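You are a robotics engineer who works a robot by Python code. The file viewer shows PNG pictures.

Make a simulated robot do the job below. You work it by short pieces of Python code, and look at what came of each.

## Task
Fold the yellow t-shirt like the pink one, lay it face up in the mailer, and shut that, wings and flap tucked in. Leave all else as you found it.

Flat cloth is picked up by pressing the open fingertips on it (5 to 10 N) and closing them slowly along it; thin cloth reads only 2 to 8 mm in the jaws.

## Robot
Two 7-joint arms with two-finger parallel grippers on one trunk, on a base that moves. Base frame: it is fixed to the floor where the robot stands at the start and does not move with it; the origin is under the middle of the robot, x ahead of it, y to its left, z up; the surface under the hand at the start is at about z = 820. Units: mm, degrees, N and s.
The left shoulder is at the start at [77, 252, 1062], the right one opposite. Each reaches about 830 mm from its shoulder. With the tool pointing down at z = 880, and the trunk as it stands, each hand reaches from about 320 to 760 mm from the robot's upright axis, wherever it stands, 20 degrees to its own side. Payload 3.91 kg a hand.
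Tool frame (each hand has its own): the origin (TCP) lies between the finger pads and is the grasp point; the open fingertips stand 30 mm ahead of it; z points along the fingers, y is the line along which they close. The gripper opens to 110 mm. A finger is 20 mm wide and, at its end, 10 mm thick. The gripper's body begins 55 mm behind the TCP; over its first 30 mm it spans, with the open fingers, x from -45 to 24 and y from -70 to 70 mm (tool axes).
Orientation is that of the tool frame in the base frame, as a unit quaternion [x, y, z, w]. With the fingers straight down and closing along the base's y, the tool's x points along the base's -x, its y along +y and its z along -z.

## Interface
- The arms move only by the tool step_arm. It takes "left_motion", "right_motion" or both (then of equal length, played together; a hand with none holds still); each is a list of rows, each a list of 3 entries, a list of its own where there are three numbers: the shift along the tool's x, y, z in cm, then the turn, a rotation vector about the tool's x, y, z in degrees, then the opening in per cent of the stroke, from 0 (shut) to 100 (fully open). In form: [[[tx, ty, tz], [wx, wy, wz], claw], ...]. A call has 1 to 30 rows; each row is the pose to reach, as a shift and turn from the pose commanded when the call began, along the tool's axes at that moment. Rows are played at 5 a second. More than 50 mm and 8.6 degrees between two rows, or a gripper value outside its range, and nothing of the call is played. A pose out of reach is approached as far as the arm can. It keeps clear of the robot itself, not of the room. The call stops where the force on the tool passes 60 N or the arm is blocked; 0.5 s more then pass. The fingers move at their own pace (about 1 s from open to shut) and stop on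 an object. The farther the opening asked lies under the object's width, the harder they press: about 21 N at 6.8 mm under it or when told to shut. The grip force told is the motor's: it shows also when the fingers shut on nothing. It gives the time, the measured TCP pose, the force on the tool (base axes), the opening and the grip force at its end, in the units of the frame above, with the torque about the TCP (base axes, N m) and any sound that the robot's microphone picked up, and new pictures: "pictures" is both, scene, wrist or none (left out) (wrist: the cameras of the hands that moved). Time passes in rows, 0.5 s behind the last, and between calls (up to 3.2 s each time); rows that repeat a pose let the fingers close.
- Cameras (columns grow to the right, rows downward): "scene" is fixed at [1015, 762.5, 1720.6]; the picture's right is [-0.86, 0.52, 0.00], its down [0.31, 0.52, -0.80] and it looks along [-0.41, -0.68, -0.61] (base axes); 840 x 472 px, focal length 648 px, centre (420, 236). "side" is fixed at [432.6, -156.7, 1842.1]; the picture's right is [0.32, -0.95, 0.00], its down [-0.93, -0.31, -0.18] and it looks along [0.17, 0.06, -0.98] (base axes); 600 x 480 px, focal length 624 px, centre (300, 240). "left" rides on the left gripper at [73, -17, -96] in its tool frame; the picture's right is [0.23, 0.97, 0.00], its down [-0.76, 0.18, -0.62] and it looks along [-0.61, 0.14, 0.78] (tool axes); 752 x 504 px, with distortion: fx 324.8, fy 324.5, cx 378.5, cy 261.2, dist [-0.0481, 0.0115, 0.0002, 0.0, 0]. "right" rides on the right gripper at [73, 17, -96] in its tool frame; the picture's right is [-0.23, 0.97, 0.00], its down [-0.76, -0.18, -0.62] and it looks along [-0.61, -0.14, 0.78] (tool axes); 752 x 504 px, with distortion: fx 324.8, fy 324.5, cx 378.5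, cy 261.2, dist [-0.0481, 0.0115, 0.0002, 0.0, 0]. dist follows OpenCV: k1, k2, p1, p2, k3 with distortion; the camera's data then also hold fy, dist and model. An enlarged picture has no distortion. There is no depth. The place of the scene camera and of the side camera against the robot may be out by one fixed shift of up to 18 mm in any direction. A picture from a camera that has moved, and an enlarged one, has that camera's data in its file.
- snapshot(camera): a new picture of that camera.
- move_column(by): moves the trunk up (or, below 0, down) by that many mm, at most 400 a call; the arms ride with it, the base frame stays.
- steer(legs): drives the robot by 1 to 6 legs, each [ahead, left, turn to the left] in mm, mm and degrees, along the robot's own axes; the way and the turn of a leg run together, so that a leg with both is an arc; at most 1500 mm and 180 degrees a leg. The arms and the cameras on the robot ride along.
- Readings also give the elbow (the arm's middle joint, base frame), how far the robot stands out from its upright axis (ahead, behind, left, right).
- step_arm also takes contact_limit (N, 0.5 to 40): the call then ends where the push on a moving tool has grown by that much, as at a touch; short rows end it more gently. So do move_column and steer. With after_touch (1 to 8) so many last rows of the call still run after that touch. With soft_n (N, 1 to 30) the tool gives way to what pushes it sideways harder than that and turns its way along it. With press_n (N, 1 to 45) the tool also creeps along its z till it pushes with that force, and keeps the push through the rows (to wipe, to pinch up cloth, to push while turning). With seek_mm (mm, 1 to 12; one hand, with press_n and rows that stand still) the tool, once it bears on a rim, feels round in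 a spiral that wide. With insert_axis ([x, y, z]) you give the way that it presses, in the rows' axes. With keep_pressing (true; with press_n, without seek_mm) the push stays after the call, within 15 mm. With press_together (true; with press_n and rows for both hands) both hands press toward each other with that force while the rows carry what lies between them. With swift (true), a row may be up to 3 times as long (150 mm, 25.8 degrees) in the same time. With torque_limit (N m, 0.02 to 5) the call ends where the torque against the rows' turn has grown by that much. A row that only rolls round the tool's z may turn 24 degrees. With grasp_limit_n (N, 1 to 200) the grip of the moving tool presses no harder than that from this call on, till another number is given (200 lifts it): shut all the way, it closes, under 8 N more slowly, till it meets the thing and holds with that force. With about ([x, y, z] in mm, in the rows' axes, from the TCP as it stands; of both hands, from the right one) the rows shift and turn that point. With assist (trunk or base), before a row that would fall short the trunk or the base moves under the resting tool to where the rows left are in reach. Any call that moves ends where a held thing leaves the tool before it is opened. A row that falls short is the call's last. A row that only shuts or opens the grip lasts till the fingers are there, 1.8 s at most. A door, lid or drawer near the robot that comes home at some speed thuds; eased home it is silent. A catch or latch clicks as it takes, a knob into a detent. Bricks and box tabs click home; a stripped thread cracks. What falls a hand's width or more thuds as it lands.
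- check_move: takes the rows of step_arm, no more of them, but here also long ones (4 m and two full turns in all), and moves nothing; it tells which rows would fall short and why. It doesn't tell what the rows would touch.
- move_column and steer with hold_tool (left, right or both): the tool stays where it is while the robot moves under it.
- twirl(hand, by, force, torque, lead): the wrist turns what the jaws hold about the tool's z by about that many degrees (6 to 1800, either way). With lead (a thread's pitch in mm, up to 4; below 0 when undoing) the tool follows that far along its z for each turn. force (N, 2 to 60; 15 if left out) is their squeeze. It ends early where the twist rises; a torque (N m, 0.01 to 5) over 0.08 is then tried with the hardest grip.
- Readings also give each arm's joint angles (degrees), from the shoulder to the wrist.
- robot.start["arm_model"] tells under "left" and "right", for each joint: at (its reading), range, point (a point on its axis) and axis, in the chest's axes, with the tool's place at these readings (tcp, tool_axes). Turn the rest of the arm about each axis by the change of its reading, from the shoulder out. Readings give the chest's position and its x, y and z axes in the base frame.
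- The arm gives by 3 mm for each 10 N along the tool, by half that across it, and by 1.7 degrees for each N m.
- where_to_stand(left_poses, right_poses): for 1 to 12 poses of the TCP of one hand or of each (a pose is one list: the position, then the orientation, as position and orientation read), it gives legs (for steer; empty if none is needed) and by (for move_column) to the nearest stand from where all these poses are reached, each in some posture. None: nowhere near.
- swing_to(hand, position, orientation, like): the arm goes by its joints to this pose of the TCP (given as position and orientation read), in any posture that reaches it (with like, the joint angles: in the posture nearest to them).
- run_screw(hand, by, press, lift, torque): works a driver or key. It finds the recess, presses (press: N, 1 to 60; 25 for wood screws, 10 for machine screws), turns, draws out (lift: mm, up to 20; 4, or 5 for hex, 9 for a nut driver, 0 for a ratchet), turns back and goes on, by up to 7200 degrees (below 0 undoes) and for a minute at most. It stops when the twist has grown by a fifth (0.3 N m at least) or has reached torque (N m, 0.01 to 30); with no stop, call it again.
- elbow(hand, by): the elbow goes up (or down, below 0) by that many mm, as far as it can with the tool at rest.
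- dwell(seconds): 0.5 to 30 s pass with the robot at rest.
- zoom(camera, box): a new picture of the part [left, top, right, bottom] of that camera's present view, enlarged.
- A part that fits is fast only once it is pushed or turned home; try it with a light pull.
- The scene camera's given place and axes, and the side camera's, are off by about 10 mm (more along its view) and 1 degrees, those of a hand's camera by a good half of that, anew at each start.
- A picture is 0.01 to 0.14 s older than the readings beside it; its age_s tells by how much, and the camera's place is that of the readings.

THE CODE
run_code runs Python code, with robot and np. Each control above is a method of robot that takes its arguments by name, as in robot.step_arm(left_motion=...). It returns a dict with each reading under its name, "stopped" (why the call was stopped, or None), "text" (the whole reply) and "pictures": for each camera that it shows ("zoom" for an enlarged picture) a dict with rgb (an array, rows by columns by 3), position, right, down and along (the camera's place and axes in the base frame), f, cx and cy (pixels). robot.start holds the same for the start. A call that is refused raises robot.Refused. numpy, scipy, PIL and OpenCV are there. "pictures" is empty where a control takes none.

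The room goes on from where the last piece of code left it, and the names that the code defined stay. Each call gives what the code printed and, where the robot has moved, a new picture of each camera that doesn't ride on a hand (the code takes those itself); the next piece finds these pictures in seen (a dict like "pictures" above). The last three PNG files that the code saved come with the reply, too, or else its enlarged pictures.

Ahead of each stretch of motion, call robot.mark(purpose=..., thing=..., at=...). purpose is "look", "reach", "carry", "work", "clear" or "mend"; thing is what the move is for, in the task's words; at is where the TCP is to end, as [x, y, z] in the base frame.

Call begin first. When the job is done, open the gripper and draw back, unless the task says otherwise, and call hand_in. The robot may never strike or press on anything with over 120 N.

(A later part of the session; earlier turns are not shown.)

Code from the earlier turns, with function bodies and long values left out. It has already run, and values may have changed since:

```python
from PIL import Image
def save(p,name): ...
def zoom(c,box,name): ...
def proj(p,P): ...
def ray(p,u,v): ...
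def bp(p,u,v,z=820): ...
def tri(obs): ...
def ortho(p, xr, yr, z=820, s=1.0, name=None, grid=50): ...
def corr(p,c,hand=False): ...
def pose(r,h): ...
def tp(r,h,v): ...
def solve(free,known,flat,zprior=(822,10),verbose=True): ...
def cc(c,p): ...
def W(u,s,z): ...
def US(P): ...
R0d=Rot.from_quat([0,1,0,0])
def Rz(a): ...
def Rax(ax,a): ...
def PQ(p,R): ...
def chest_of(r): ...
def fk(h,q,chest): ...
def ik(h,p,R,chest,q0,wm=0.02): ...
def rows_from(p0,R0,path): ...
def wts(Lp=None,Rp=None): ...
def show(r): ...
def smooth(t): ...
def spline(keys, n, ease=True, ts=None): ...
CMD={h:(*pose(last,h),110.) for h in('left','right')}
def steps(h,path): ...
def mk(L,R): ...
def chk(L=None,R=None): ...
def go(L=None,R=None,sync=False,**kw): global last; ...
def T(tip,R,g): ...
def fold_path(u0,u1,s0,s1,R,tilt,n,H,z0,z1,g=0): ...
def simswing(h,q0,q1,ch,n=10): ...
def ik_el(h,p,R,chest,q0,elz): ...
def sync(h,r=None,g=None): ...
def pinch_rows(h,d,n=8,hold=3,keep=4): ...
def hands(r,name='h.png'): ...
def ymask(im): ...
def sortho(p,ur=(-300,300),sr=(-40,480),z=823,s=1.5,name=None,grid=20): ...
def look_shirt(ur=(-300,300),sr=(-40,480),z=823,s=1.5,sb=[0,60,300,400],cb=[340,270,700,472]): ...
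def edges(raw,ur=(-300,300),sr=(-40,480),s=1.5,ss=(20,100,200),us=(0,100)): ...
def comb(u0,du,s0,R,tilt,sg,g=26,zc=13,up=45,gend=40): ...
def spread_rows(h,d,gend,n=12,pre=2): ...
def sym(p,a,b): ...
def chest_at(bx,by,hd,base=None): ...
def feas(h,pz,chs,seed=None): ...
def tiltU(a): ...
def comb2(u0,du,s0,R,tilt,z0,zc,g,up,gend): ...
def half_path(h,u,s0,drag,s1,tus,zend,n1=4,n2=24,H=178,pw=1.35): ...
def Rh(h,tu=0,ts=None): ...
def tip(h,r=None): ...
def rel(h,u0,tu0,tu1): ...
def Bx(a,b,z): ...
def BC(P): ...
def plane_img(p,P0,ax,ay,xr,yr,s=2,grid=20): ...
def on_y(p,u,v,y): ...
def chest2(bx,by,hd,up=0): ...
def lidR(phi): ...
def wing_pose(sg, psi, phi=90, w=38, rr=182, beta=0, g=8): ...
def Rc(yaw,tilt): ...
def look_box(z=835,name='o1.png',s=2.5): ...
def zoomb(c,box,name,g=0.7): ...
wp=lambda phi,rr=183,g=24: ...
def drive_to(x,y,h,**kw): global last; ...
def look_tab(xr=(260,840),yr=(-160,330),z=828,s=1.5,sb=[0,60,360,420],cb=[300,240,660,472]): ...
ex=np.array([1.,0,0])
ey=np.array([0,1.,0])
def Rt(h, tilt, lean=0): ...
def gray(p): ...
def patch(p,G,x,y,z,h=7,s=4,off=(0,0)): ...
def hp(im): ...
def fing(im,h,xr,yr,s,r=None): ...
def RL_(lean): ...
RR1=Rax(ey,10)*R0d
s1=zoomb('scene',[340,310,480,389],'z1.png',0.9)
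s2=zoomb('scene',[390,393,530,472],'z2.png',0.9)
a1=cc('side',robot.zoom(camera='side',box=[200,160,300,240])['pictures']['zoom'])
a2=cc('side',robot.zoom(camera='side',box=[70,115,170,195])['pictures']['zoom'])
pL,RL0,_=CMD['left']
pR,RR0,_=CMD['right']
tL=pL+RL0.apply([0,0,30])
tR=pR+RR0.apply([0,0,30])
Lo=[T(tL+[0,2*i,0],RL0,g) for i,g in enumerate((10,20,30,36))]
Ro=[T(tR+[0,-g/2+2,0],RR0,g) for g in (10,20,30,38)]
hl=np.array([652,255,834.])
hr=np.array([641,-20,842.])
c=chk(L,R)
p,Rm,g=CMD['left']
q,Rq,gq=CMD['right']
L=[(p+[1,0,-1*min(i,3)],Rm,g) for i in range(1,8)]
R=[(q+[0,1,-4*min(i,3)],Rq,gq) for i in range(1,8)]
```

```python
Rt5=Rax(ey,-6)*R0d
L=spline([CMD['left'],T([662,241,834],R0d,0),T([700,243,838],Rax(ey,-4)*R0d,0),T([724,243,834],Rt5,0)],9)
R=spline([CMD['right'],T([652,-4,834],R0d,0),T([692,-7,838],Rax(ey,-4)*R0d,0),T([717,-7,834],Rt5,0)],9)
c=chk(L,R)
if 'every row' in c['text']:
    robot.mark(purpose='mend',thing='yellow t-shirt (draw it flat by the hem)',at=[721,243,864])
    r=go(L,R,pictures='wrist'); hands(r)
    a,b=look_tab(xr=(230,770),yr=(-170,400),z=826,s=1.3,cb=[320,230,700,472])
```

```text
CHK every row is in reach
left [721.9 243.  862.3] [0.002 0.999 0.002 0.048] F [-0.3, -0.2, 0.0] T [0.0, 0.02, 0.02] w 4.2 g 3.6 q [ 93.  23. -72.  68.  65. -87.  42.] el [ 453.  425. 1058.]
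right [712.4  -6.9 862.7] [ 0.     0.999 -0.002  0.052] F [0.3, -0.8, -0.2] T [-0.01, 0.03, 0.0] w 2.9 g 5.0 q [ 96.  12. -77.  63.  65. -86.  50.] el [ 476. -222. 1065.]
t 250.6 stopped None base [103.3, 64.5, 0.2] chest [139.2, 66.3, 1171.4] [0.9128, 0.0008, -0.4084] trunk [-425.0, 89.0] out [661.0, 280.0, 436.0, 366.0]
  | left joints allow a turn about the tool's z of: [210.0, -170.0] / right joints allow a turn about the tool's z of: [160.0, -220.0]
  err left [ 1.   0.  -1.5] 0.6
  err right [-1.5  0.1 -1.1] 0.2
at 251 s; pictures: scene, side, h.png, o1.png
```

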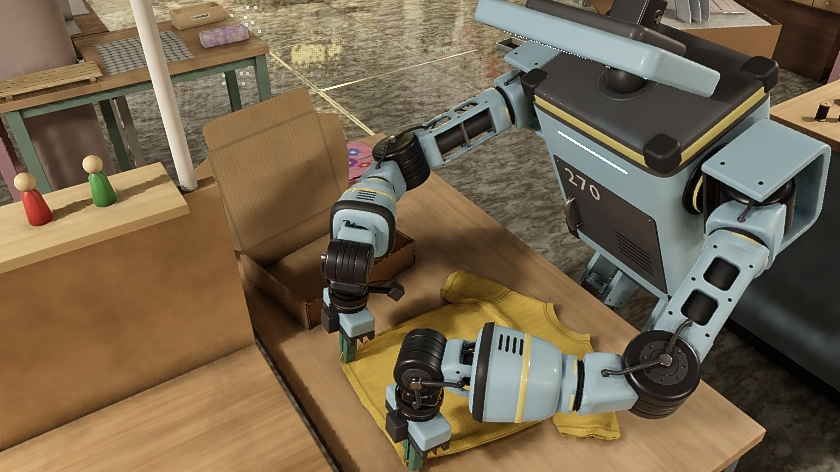

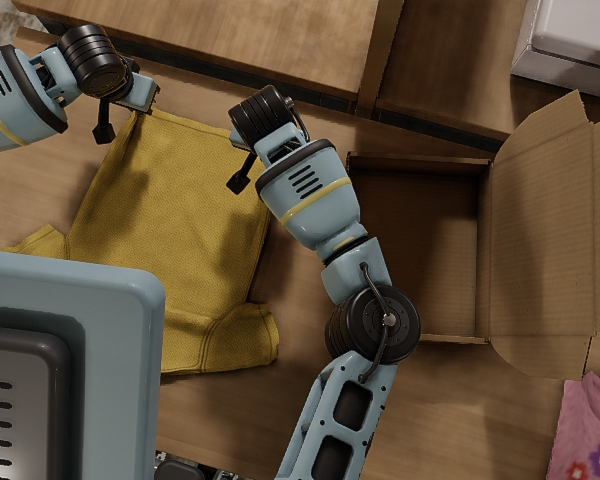

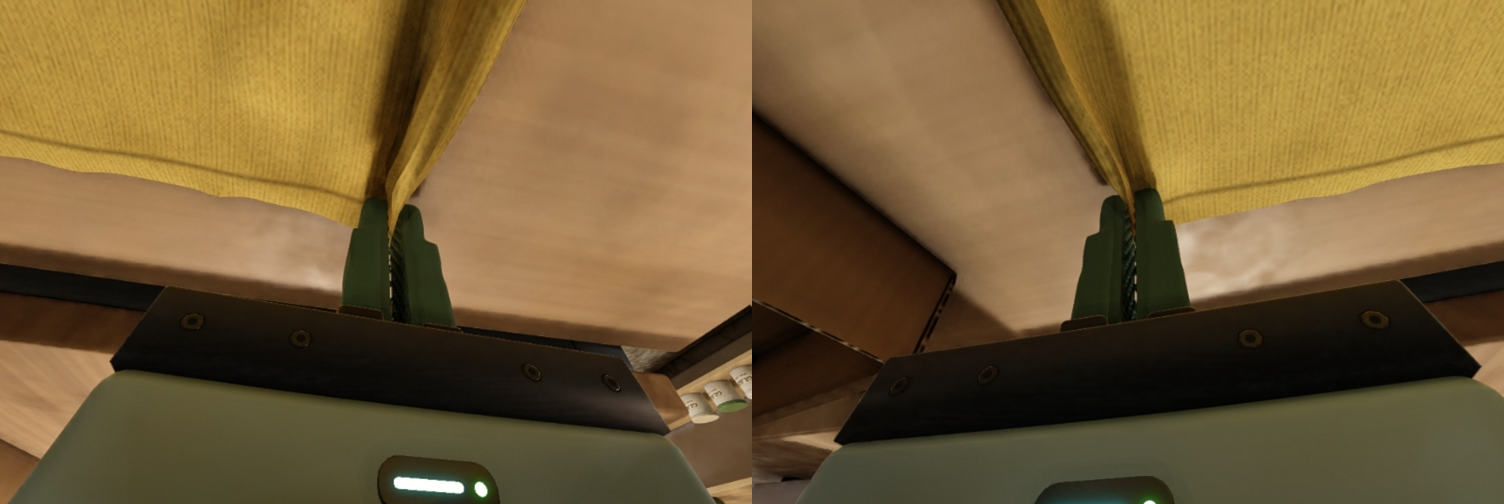

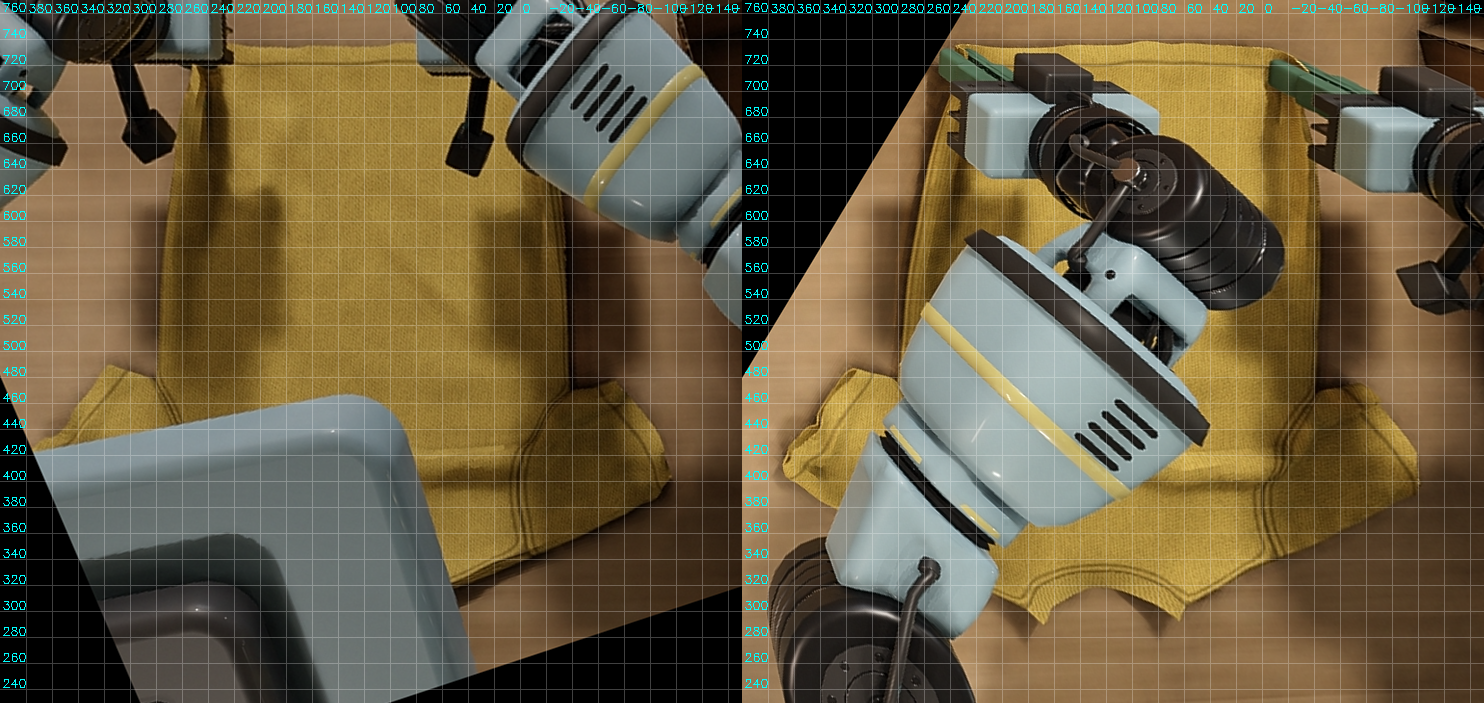

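```python
R=spline([CMD['right'],T([716,4,856],Rt5,0),T([715,34,864],Rt5,0),T([713,57,848],Rt5,0),T([712,63,829],Rt5,0)],10)
R+=[T([712,63+(g-3)/2,829],Rt5,g) for g in (9,16,23,26)]
R+=[T([712,74.5+d,z],Rt5,26) for d,z in((7,829),(14,829.5),(20,832),(22,845),(18,866))]
print(steps('right',R))
c=chk(None,R)
if 'every row' in c['text']:
    robot.mark(purpose='work',thing='yellow t-shirt (fold the right side in at the hem)',at=[709,92,896])
    r=go(None,R,pictures='wrist')
    zr=zoomb('right',[120,60,620,395],'z2.png',0.9); zs=zoomb('scene',[320,310,460,389],'z1.png',0.9)
    a=zoomb('side',[200,290,300,370],'z3.png',0.9)
```

```text
(np.float64(21.37755832643195), np.float64(0.0))
CHK every row is in reach
left [721.6 243.  862.1] [0.002 0.999 0.002 0.048] F [-0.2, -0.6, 0.0] T [-0.01, 0.0, 0.02] w 4.2 g 3.4 q [ 93.  23. -72.  68.  64. -87.  42.] el [ 455.  424. 1053.]
right [708.4  91.9 895.2] [-0.001  0.999 -0.004  0.051] F [0.3, -0.4, 0.3] T [-0.01, -0.04, -0.03] w 26.1 g 0.2 q [100.  -4. -76.  50.  65. -88.  52.] el [ 481. -133. 1086.]
t 254.9 stopped None base [103.3, 64.5, 0.2] chest [139.1, 66.2, 1171.5] [0.9128, 0.0008, -0.4083] trunk [-425.0, 89.0] out [661.0, 280.0, 436.0, 311.0]
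  | right joints allow a turn about the tool's z of: [120.0, -220.0]
  err right [-0.5 -0.6 -0.6] 0.5
at 255 s; pictures: scene, side, z2.png, z1.png, z3.png
```

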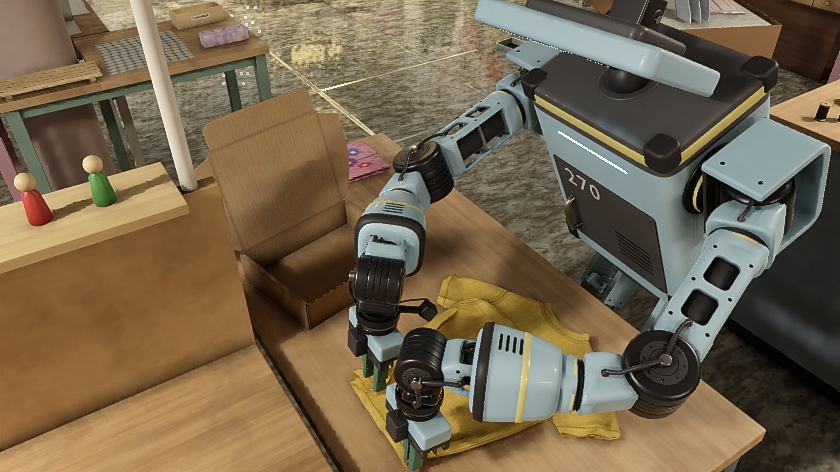

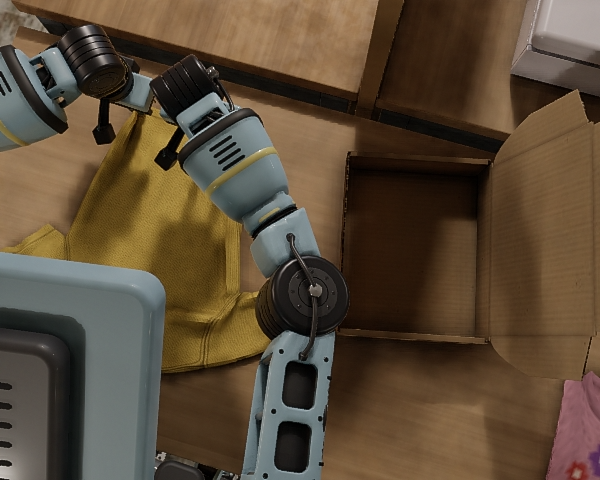

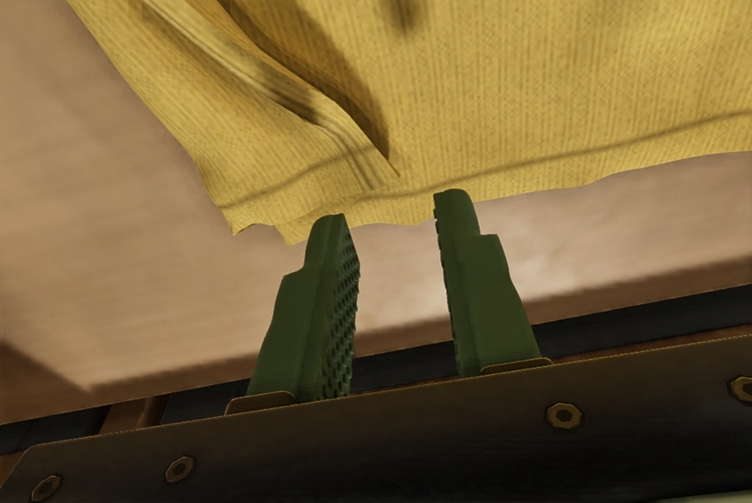

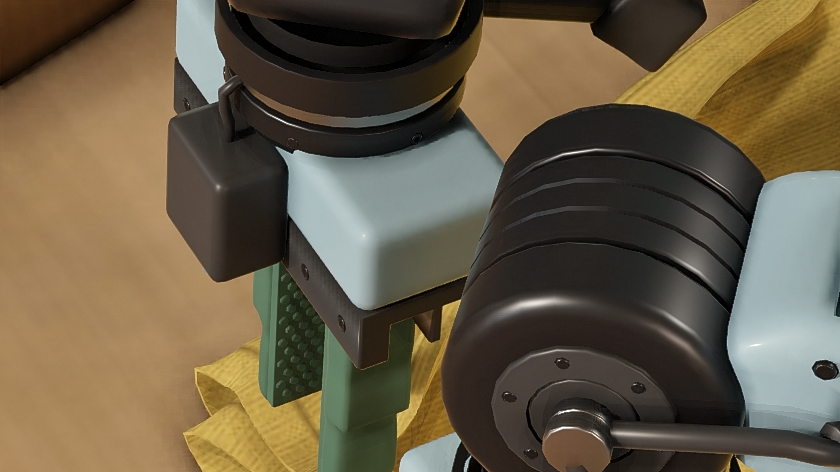

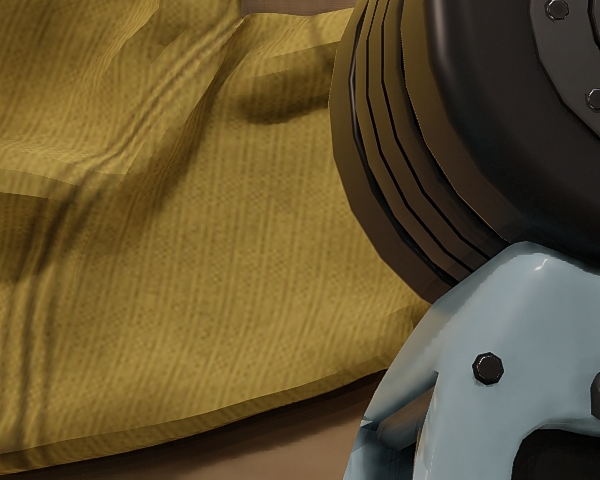

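```python
pr=cc('right',r['pictures']['right'])
pl=cc('left',robot.snapshot(camera='left')['pictures']['left'])
s1=zoomb('scene',[335,350,415,410],'z1.png',0.9)
Image.fromarray(np.hstack([ortho(pl,(560,770),(90,300),824,3.3,grid=20),ortho(pr,(560,770),(-50,160),826,3.3,grid=20)])).save('o1.png')
```

```text
at 255 s; pictures: z1.png, o1.png
```

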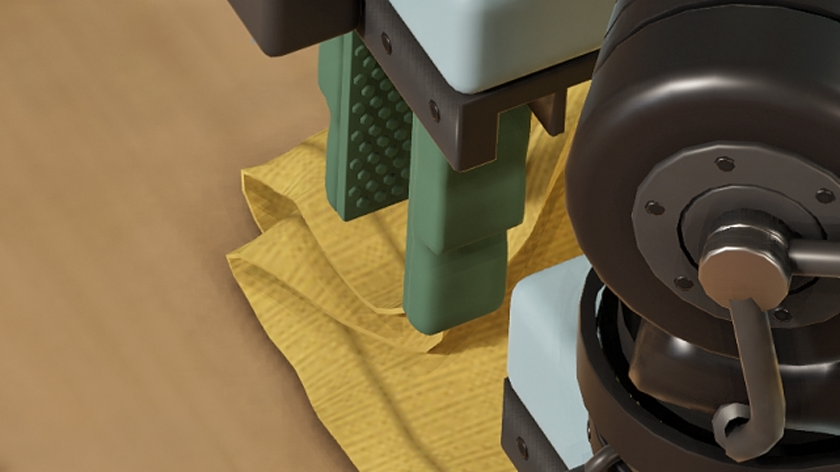

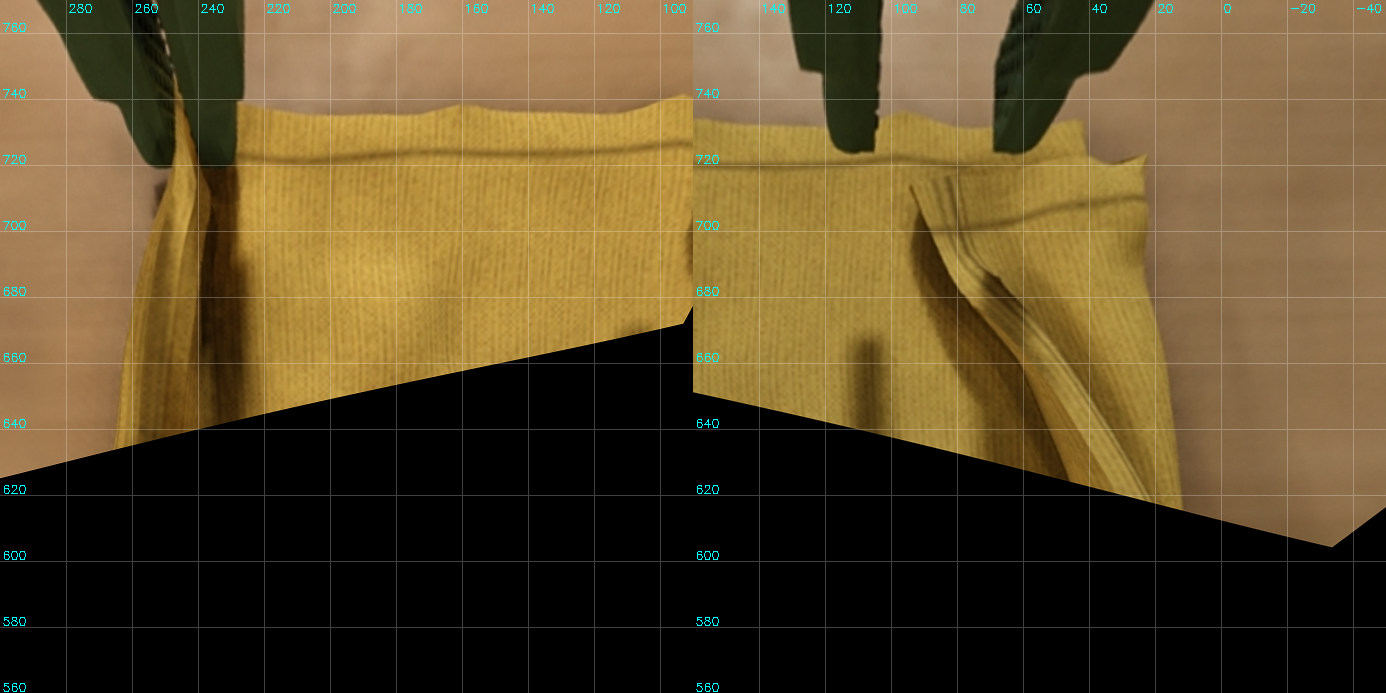

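```python
s1=zoomb('scene',[420,255,540,335],'z1.png',0.9)
s2=zoomb('scene',[535,385,645,455],'z2.png',0.9)
Image.fromarray(np.hstack([ortho(s2,(330,510),(240,420),826,3.5,grid=20),ortho(s1,(330,510),(-150,30),826,3.5,grid=20)])).save('o1.png')
```

```text
at 255 s; pictures: z1.png, z2.png, o1.png
```

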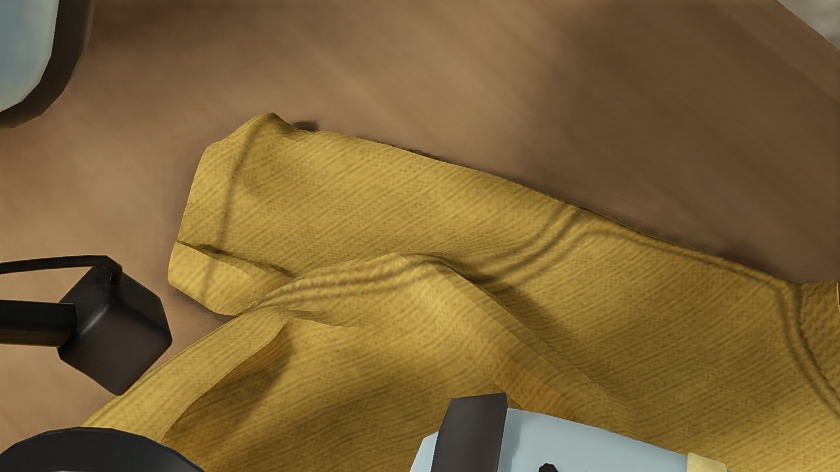

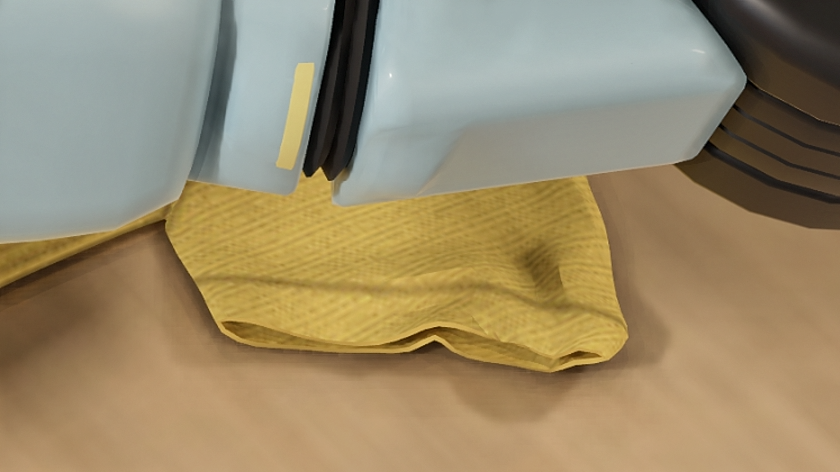

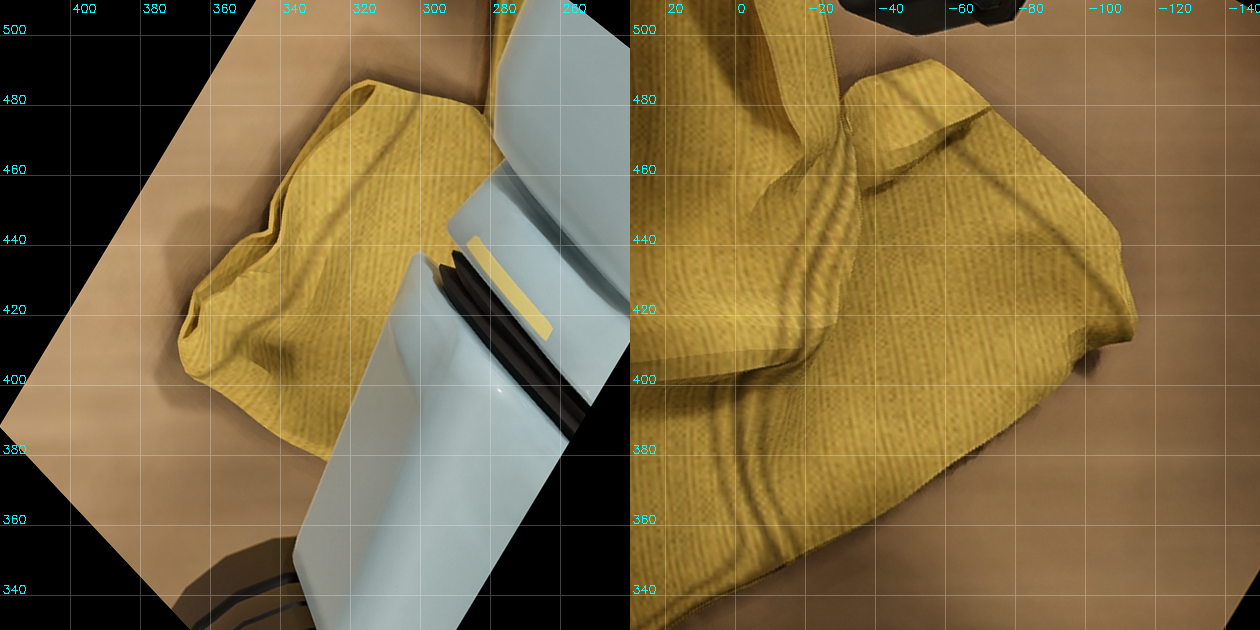

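```python
L=spline([CMD['left'],T([723,233,856],Rt5,0),T([722,204,865],Rt5,0),T([720,179,849],Rt5,0),T([719,172,829],Rt5,0)],10)
L+=[T([719,172-(g-4)/2,829],Rt5,g) for g in (10,17,23,26)]
L+=[T([719,161-d,z],Rt5,26) for d,z in((7,829),(14,829.5),(20,832),(22,846))]
L+=spline([L[-1],T([700,146,880],Rt5,28),T([560,250,905],Rz(-6)*R0d,36),T([418,358,872],Rz(-15)*R0d,40)],12)
R=spline([CMD['right'],T([660,60,895],Rt5,30),T([500,-55,900],Rz(10)*R0d,38),T([421,-92,856],Rz(15)*R0d,40)],16)
R+=[R[-1]]*14
print(len(L),steps('left',L),steps('right',R))
c=chk(L,R)
if 'every row' in c['text']:
    robot.mark(purpose='work',thing='yellow t-shirt (fold the left side in at the hem)',at=[418,358,902])
    r=go(L,R,pictures='wrist'); hands(r)
    a,b=look_tab(xr=(250,770),yr=(-150,400),z=826,s=1.35,cb=[320,230,700,472])
    pl=cc('left',r['pictures']['left']); pr=cc('right',r['pictures']['right'])
    i1=fing(ortho(pl,(350,490),(290,430),830,4.5,grid=20),'left',(350,490),(290,430),4.5); i2=fing(ortho(pr,(350,490),(-160,-20),830,4.5,grid=20),'right',(350,490),(-160,-20),4.5)
    Image.fromarray(np.hstack([i1,i2])).save('o2.png')
```

```text
30 (np.float64(44.86781886638357), np.float64(1.996684123153525)) (np.float64(29.03953268153228), np.float64(1.6803793847917))
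CHK every row is in reach
left [417.4 357.3 901.1] [ 0.13   0.991  0.002 -0.001] F [0.0, 1.0, 0.9] T [-0.01, 0.0, 0.01] w 40.4 g 0.1 q [ 77.  72. -67. 140.  74. -91.  51.] el [ 271.  626. 1098.]
right [420.3 -92.8 884.8] [-0.13   0.992 -0.002 -0.003] F [0.5, 1.0, -0.4] T [-0.01, 0.0, -0.02] w 40.1 g 0.0 q [ 85.  44. -79. 136.  69. -98.  74.] el [ 386. -398. 1047.]
t 261.5 stopped None base [103.3, 64.5, 0.1] chest [140.0, 66.9, 1171.9] [0.9132, 0.0008, -0.4074] trunk [-425.0, 89.0] out [378.0, 280.0, 627.0, 533.0]
  | left joints allow a turn about the tool's z of: [220.0, -120.0] / right joints allow a turn about the tool's z of: [100.0, -250.0]
  err left [-0.6 -0.7 -0.9] 0.3
  err right [-0.7 -0.8 -1.2] 0.4
at 261 s; pictures: scene, side, h.png, o1.png, o2.png
```

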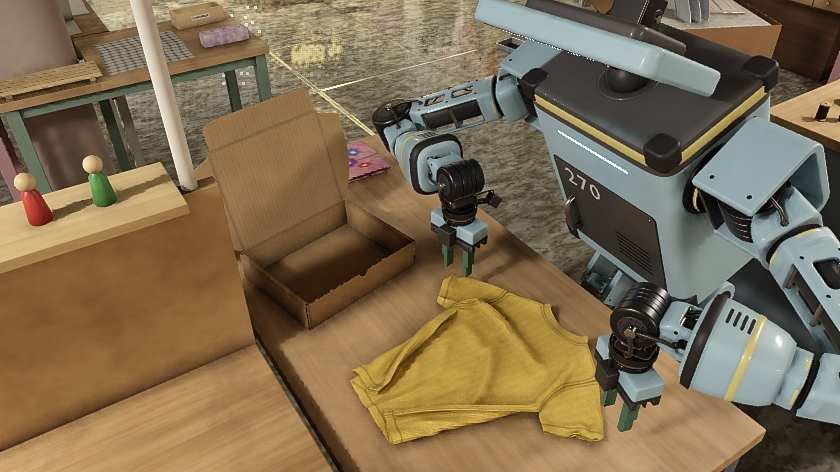

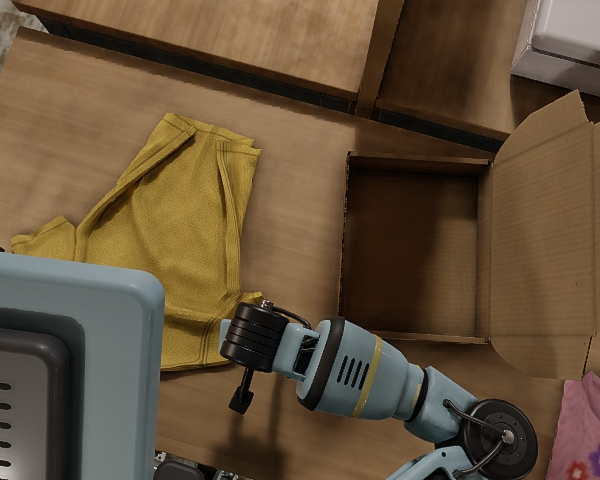

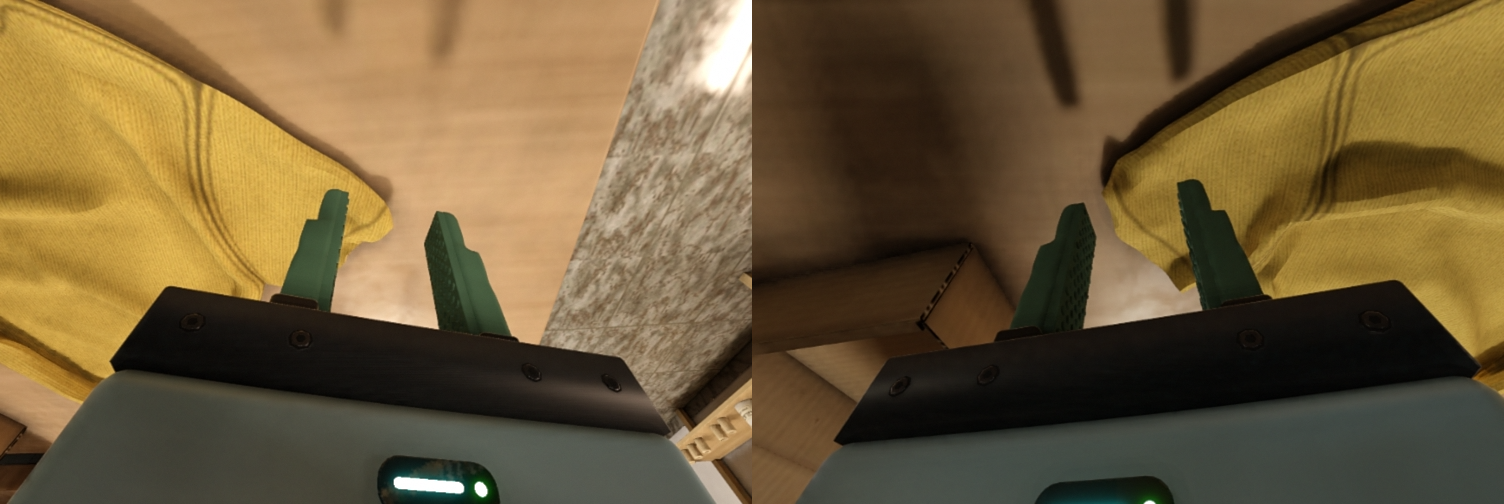

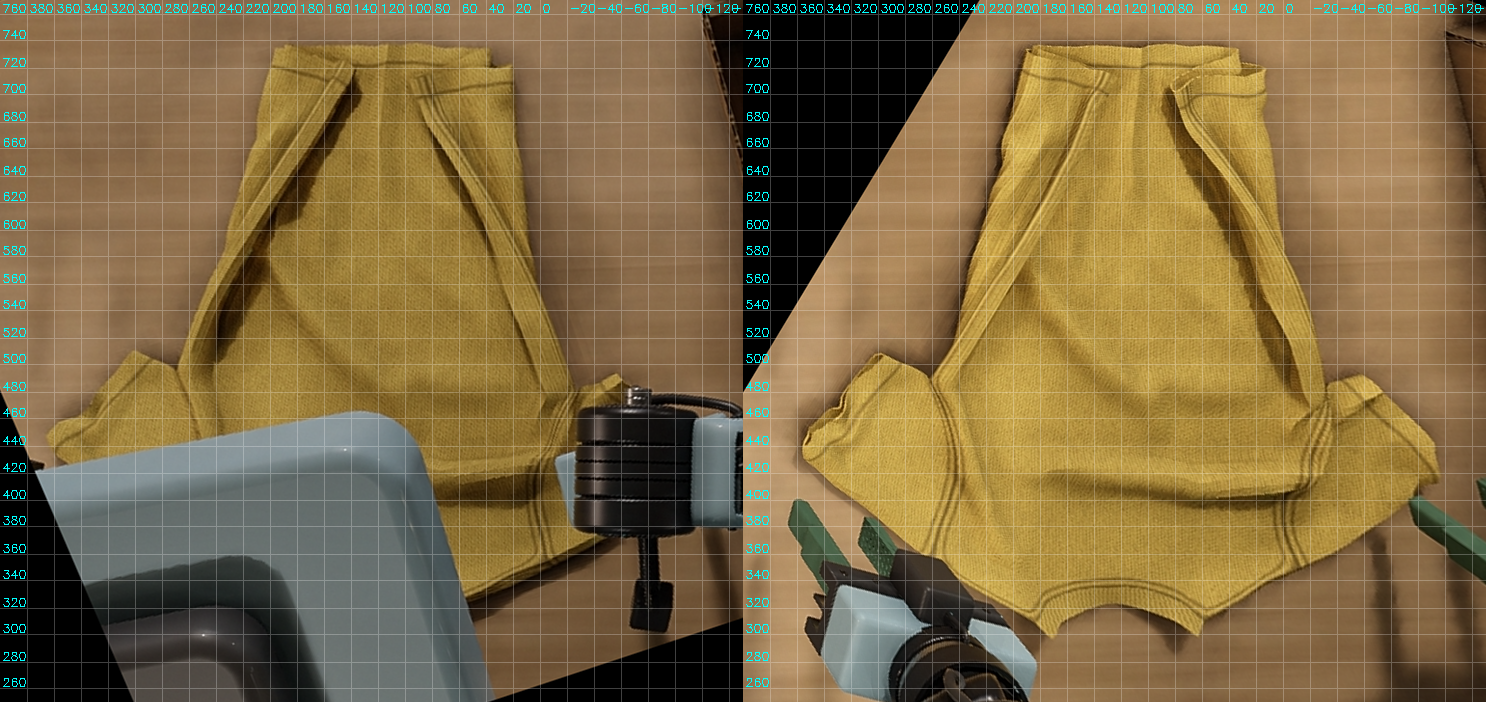

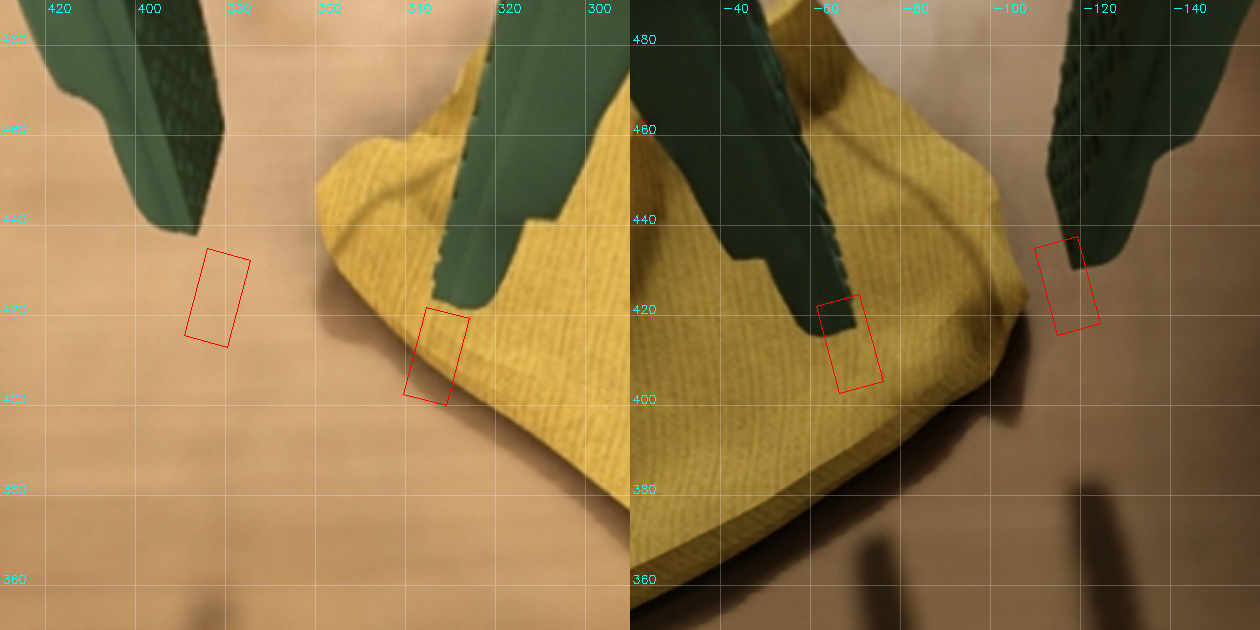

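```python
robot.mark(purpose='reach',thing='yellow t-shirt (both cuffs)',at=[440,328,852])
L=spline([CMD['left'],T([435,347,850],Rz(-4)*R0d,39),T([440,345,830],R0d,39)],4)
R=spline([CMD['right'],T([422,-92,830],Rz(15)*R0d,40)],4)
r=go(L,R)
r=go([CMD['left']]*5,[CMD['right']]*5,press_n=7,sync=True); sync('left'); sync('right')
d=np.array([np.cos(np.radians(105)),np.sin(np.radians(105)),0])
r=go(pinch_rows('left',-ey),pinch_rows('right',d),press_n=7,sync=True); sync('left'); sync('right')
zl=zoomb('left',[200,100,560,341],'z1.png',0.9); zr=zoomb('right',[200,100,560,341],'z2.png',0.9)
```

```text
left [439.6 346.1 860.4] [-0.001  1.     0.001 -0.006] F [1.0, 0.1, 0.3] T [-0.02, -0.01, 0.01] w 39.1 g 0.1 q [ 73.  66. -68. 134.  68. -90.  65.] el [ 285.  612. 1068.]
right [421.4 -92.2 858.9] [-0.131  0.991 -0.003 -0.003] F [0.0, -0.1, 0.6] T [0.03, 0.01, 0.01] w 40.1 g 0.0 q [ 82.  44. -81. 134.  65. -96.  72.] el [ 380. -395. 1033.]
t 262.7 stopped None base [103.3, 64.5, 0.2] chest [139.8, 67.1, 1172.0] [0.9133, 0.0008, -0.4072] trunk [-425.0, 89.0] out [391.0, 280.0, 613.0, 532.0]
  | left joints allow a turn about the tool's z of: [240.0, -110.0] / right joints allow a turn about the tool's z of: [110.0, -250.0]
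  err left [-0.4  1.1  0.4] 0.7
  err right [-0.6 -0.2 -1.1] 0.5
left [439.9 345.1 851.8] [ 0.002  1.     0.001 -0.004] F [0.1, 0.7, 6.9] T [-0.13, 0.0, 0.02] w 38.6 g 0.1 q [ 72.  66. -69. 133.  66. -88.  64.] el [ 285.  607. 1060.]
right [421.9 -92.  852.9] [-0.131  0.991 -0.002 -0.002] F [-0.6, -2.1, 9.0] T [0.12, 0.05, 0.02] w 39.7 g 0.0 q [ 82.  45. -82. 134.  63. -95.  71.] el [ 379. -399. 1032.]
t 263.8 stopped None base [103.3, 64.5, 0.2] chest [138.8, 67.2, 1171.8] [0.9138, 0.0009, -0.4063] trunk [-425.0, 89.0] out [391.0, 280.0, 612.0, 532.0]
  | left joints allow a turn about the tool's z of: [240.0, -110.0] / right joints allow a turn about the tool's z of: [110.0, -260.0]
  err left [-0.1  0.1 -8.2] 0.5
  err right [-0.1  0.  -7.1] 0.3
left [440.6 326.8 852. ] [0.001 1.    0.001 0.   ] F [0.1, 1.1, 8.2] T [-0.02, -0.01, -0.03] w 4.0 g 2.9 q [ 72.  62. -69. 133.  65. -91.  67.] el [ 299.  601. 1051.]
right [417.8 -76.2 852.6] [-0.132  0.991  0.     0.   ] F [-1.1, -1.6, 7.8] T [0.02, 0.01, -0.02] w 4.1 g 4.8 q [ 81.  41. -82. 134.  63. -96.  74.] el [ 385. -382. 1021.]
t 271.0 stopped None base [103.3, 64.5, 0.2] chest [138.9, 67.3, 1171.6] [0.9136, 0.0008, -0.4066] trunk [-425.0, 89.0] out [388.0, 280.0, 602.0, 517.0]
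  | left joints allow a turn about the tool's z of: [240.0, -120.0] / right joints allow a turn about the tool's z of: [110.0, -260.0]
  err left [ 0.7 -0.8  2.3] 0.5
  err right [ 0.6 -1.6  2.4] 0.3
at 271 s; pictures: scene, side, z1.png, z2.png
```

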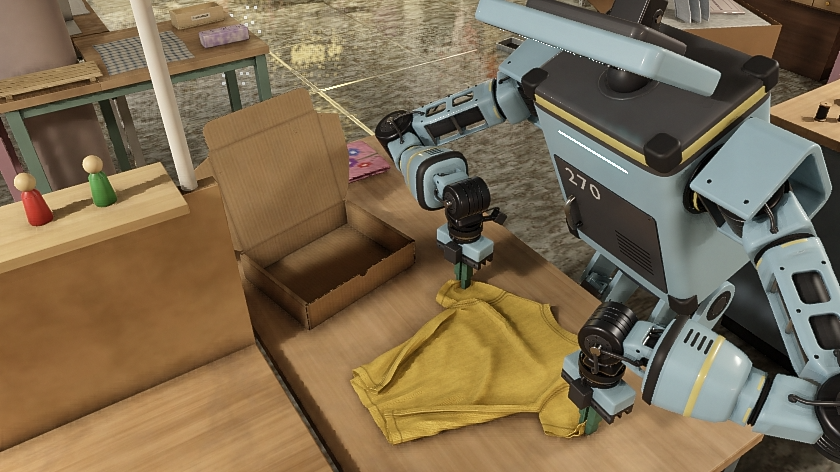

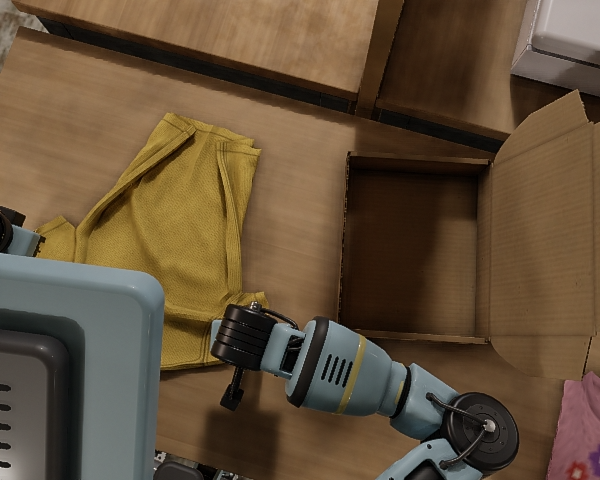

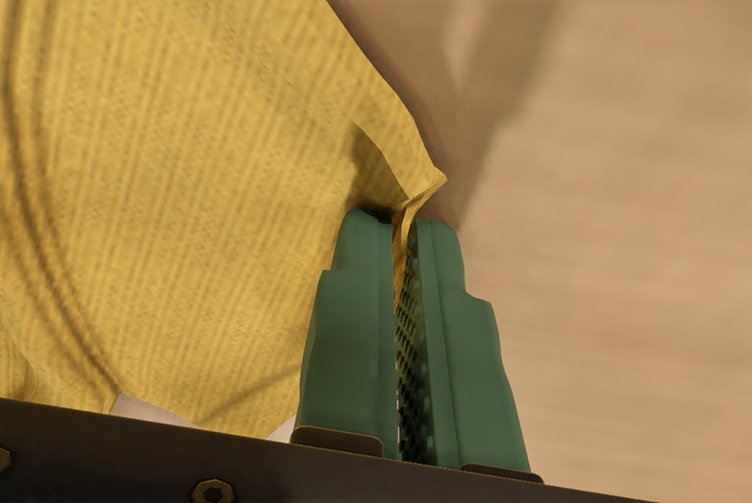

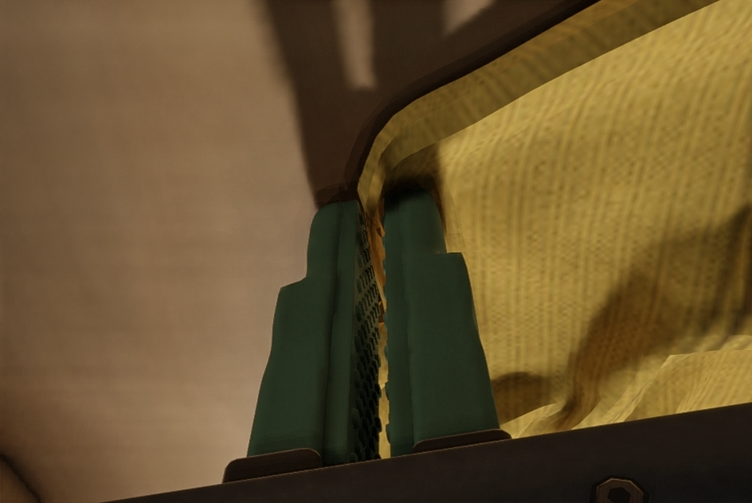

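```python
R=spline([CMD['right'],T([410,-74,852],Rz(12)*R0d,0),T([402,-42,895],Rz(8)*R0d,0),T([399,31,922],Rz(2)*R0d,0),T([398,100,890],Rz(-3)*R0d,0),T([398,126,838],Rz(-5)*R0d,0)],15)
print(steps('right',R))
c=chk(None,R)
if 'every row' in c['text']:
    robot.mark(purpose='work',thing='yellow t-shirt (fold the right sleeve across)',at=[398,126,868])
    r=go(None,R,pictures='wrist'); hands(r)
    a,b=look_tab(xr=(250,770),yr=(-100,400),z=828,s=1.45,cb=[320,230,700,472])
    Image.fromarray(b['rgb']).save('sc.png')
```

```text
(np.float64(26.248305182195868), np.float64(1.917944750634007))
CHK every row is in reach
left [440.7 326.8 852. ] [0.002 1.    0.001 0.   ] F [-1.5, 1.7, 7.5] T [-0.01, 0.01, 0.0] w 4.0 g 3.6 q [ 72.  62. -69. 134.  65. -91.  67.] el [ 295.  602. 1054.]
right [398.6 127.2 866. ] [ 0.045  0.999 -0.003 -0.001] F [0.7, 1.0, 0.5] T [0.01, -0.03, 0.0] w 4.2 g 4.4 q [ 96.   3. -95. 112.  71. -92. 114.] el [ 475. -174. 1054.]
t 274.5 stopped None base [103.3, 64.5, 0.2] chest [138.4, 66.5, 1171.9] [0.9131, 0.0009, -0.4077] trunk [-425.0, 89.0] out [445.0, 280.0, 602.0, 314.0]
  | right joints allow a turn about the tool's z of: [70.0, -290.0]
  err right [ 0.6  1.2 -2. ] 0.4
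at 274 s; pictures: scene, side, h.png, o1.png, sc.png
```

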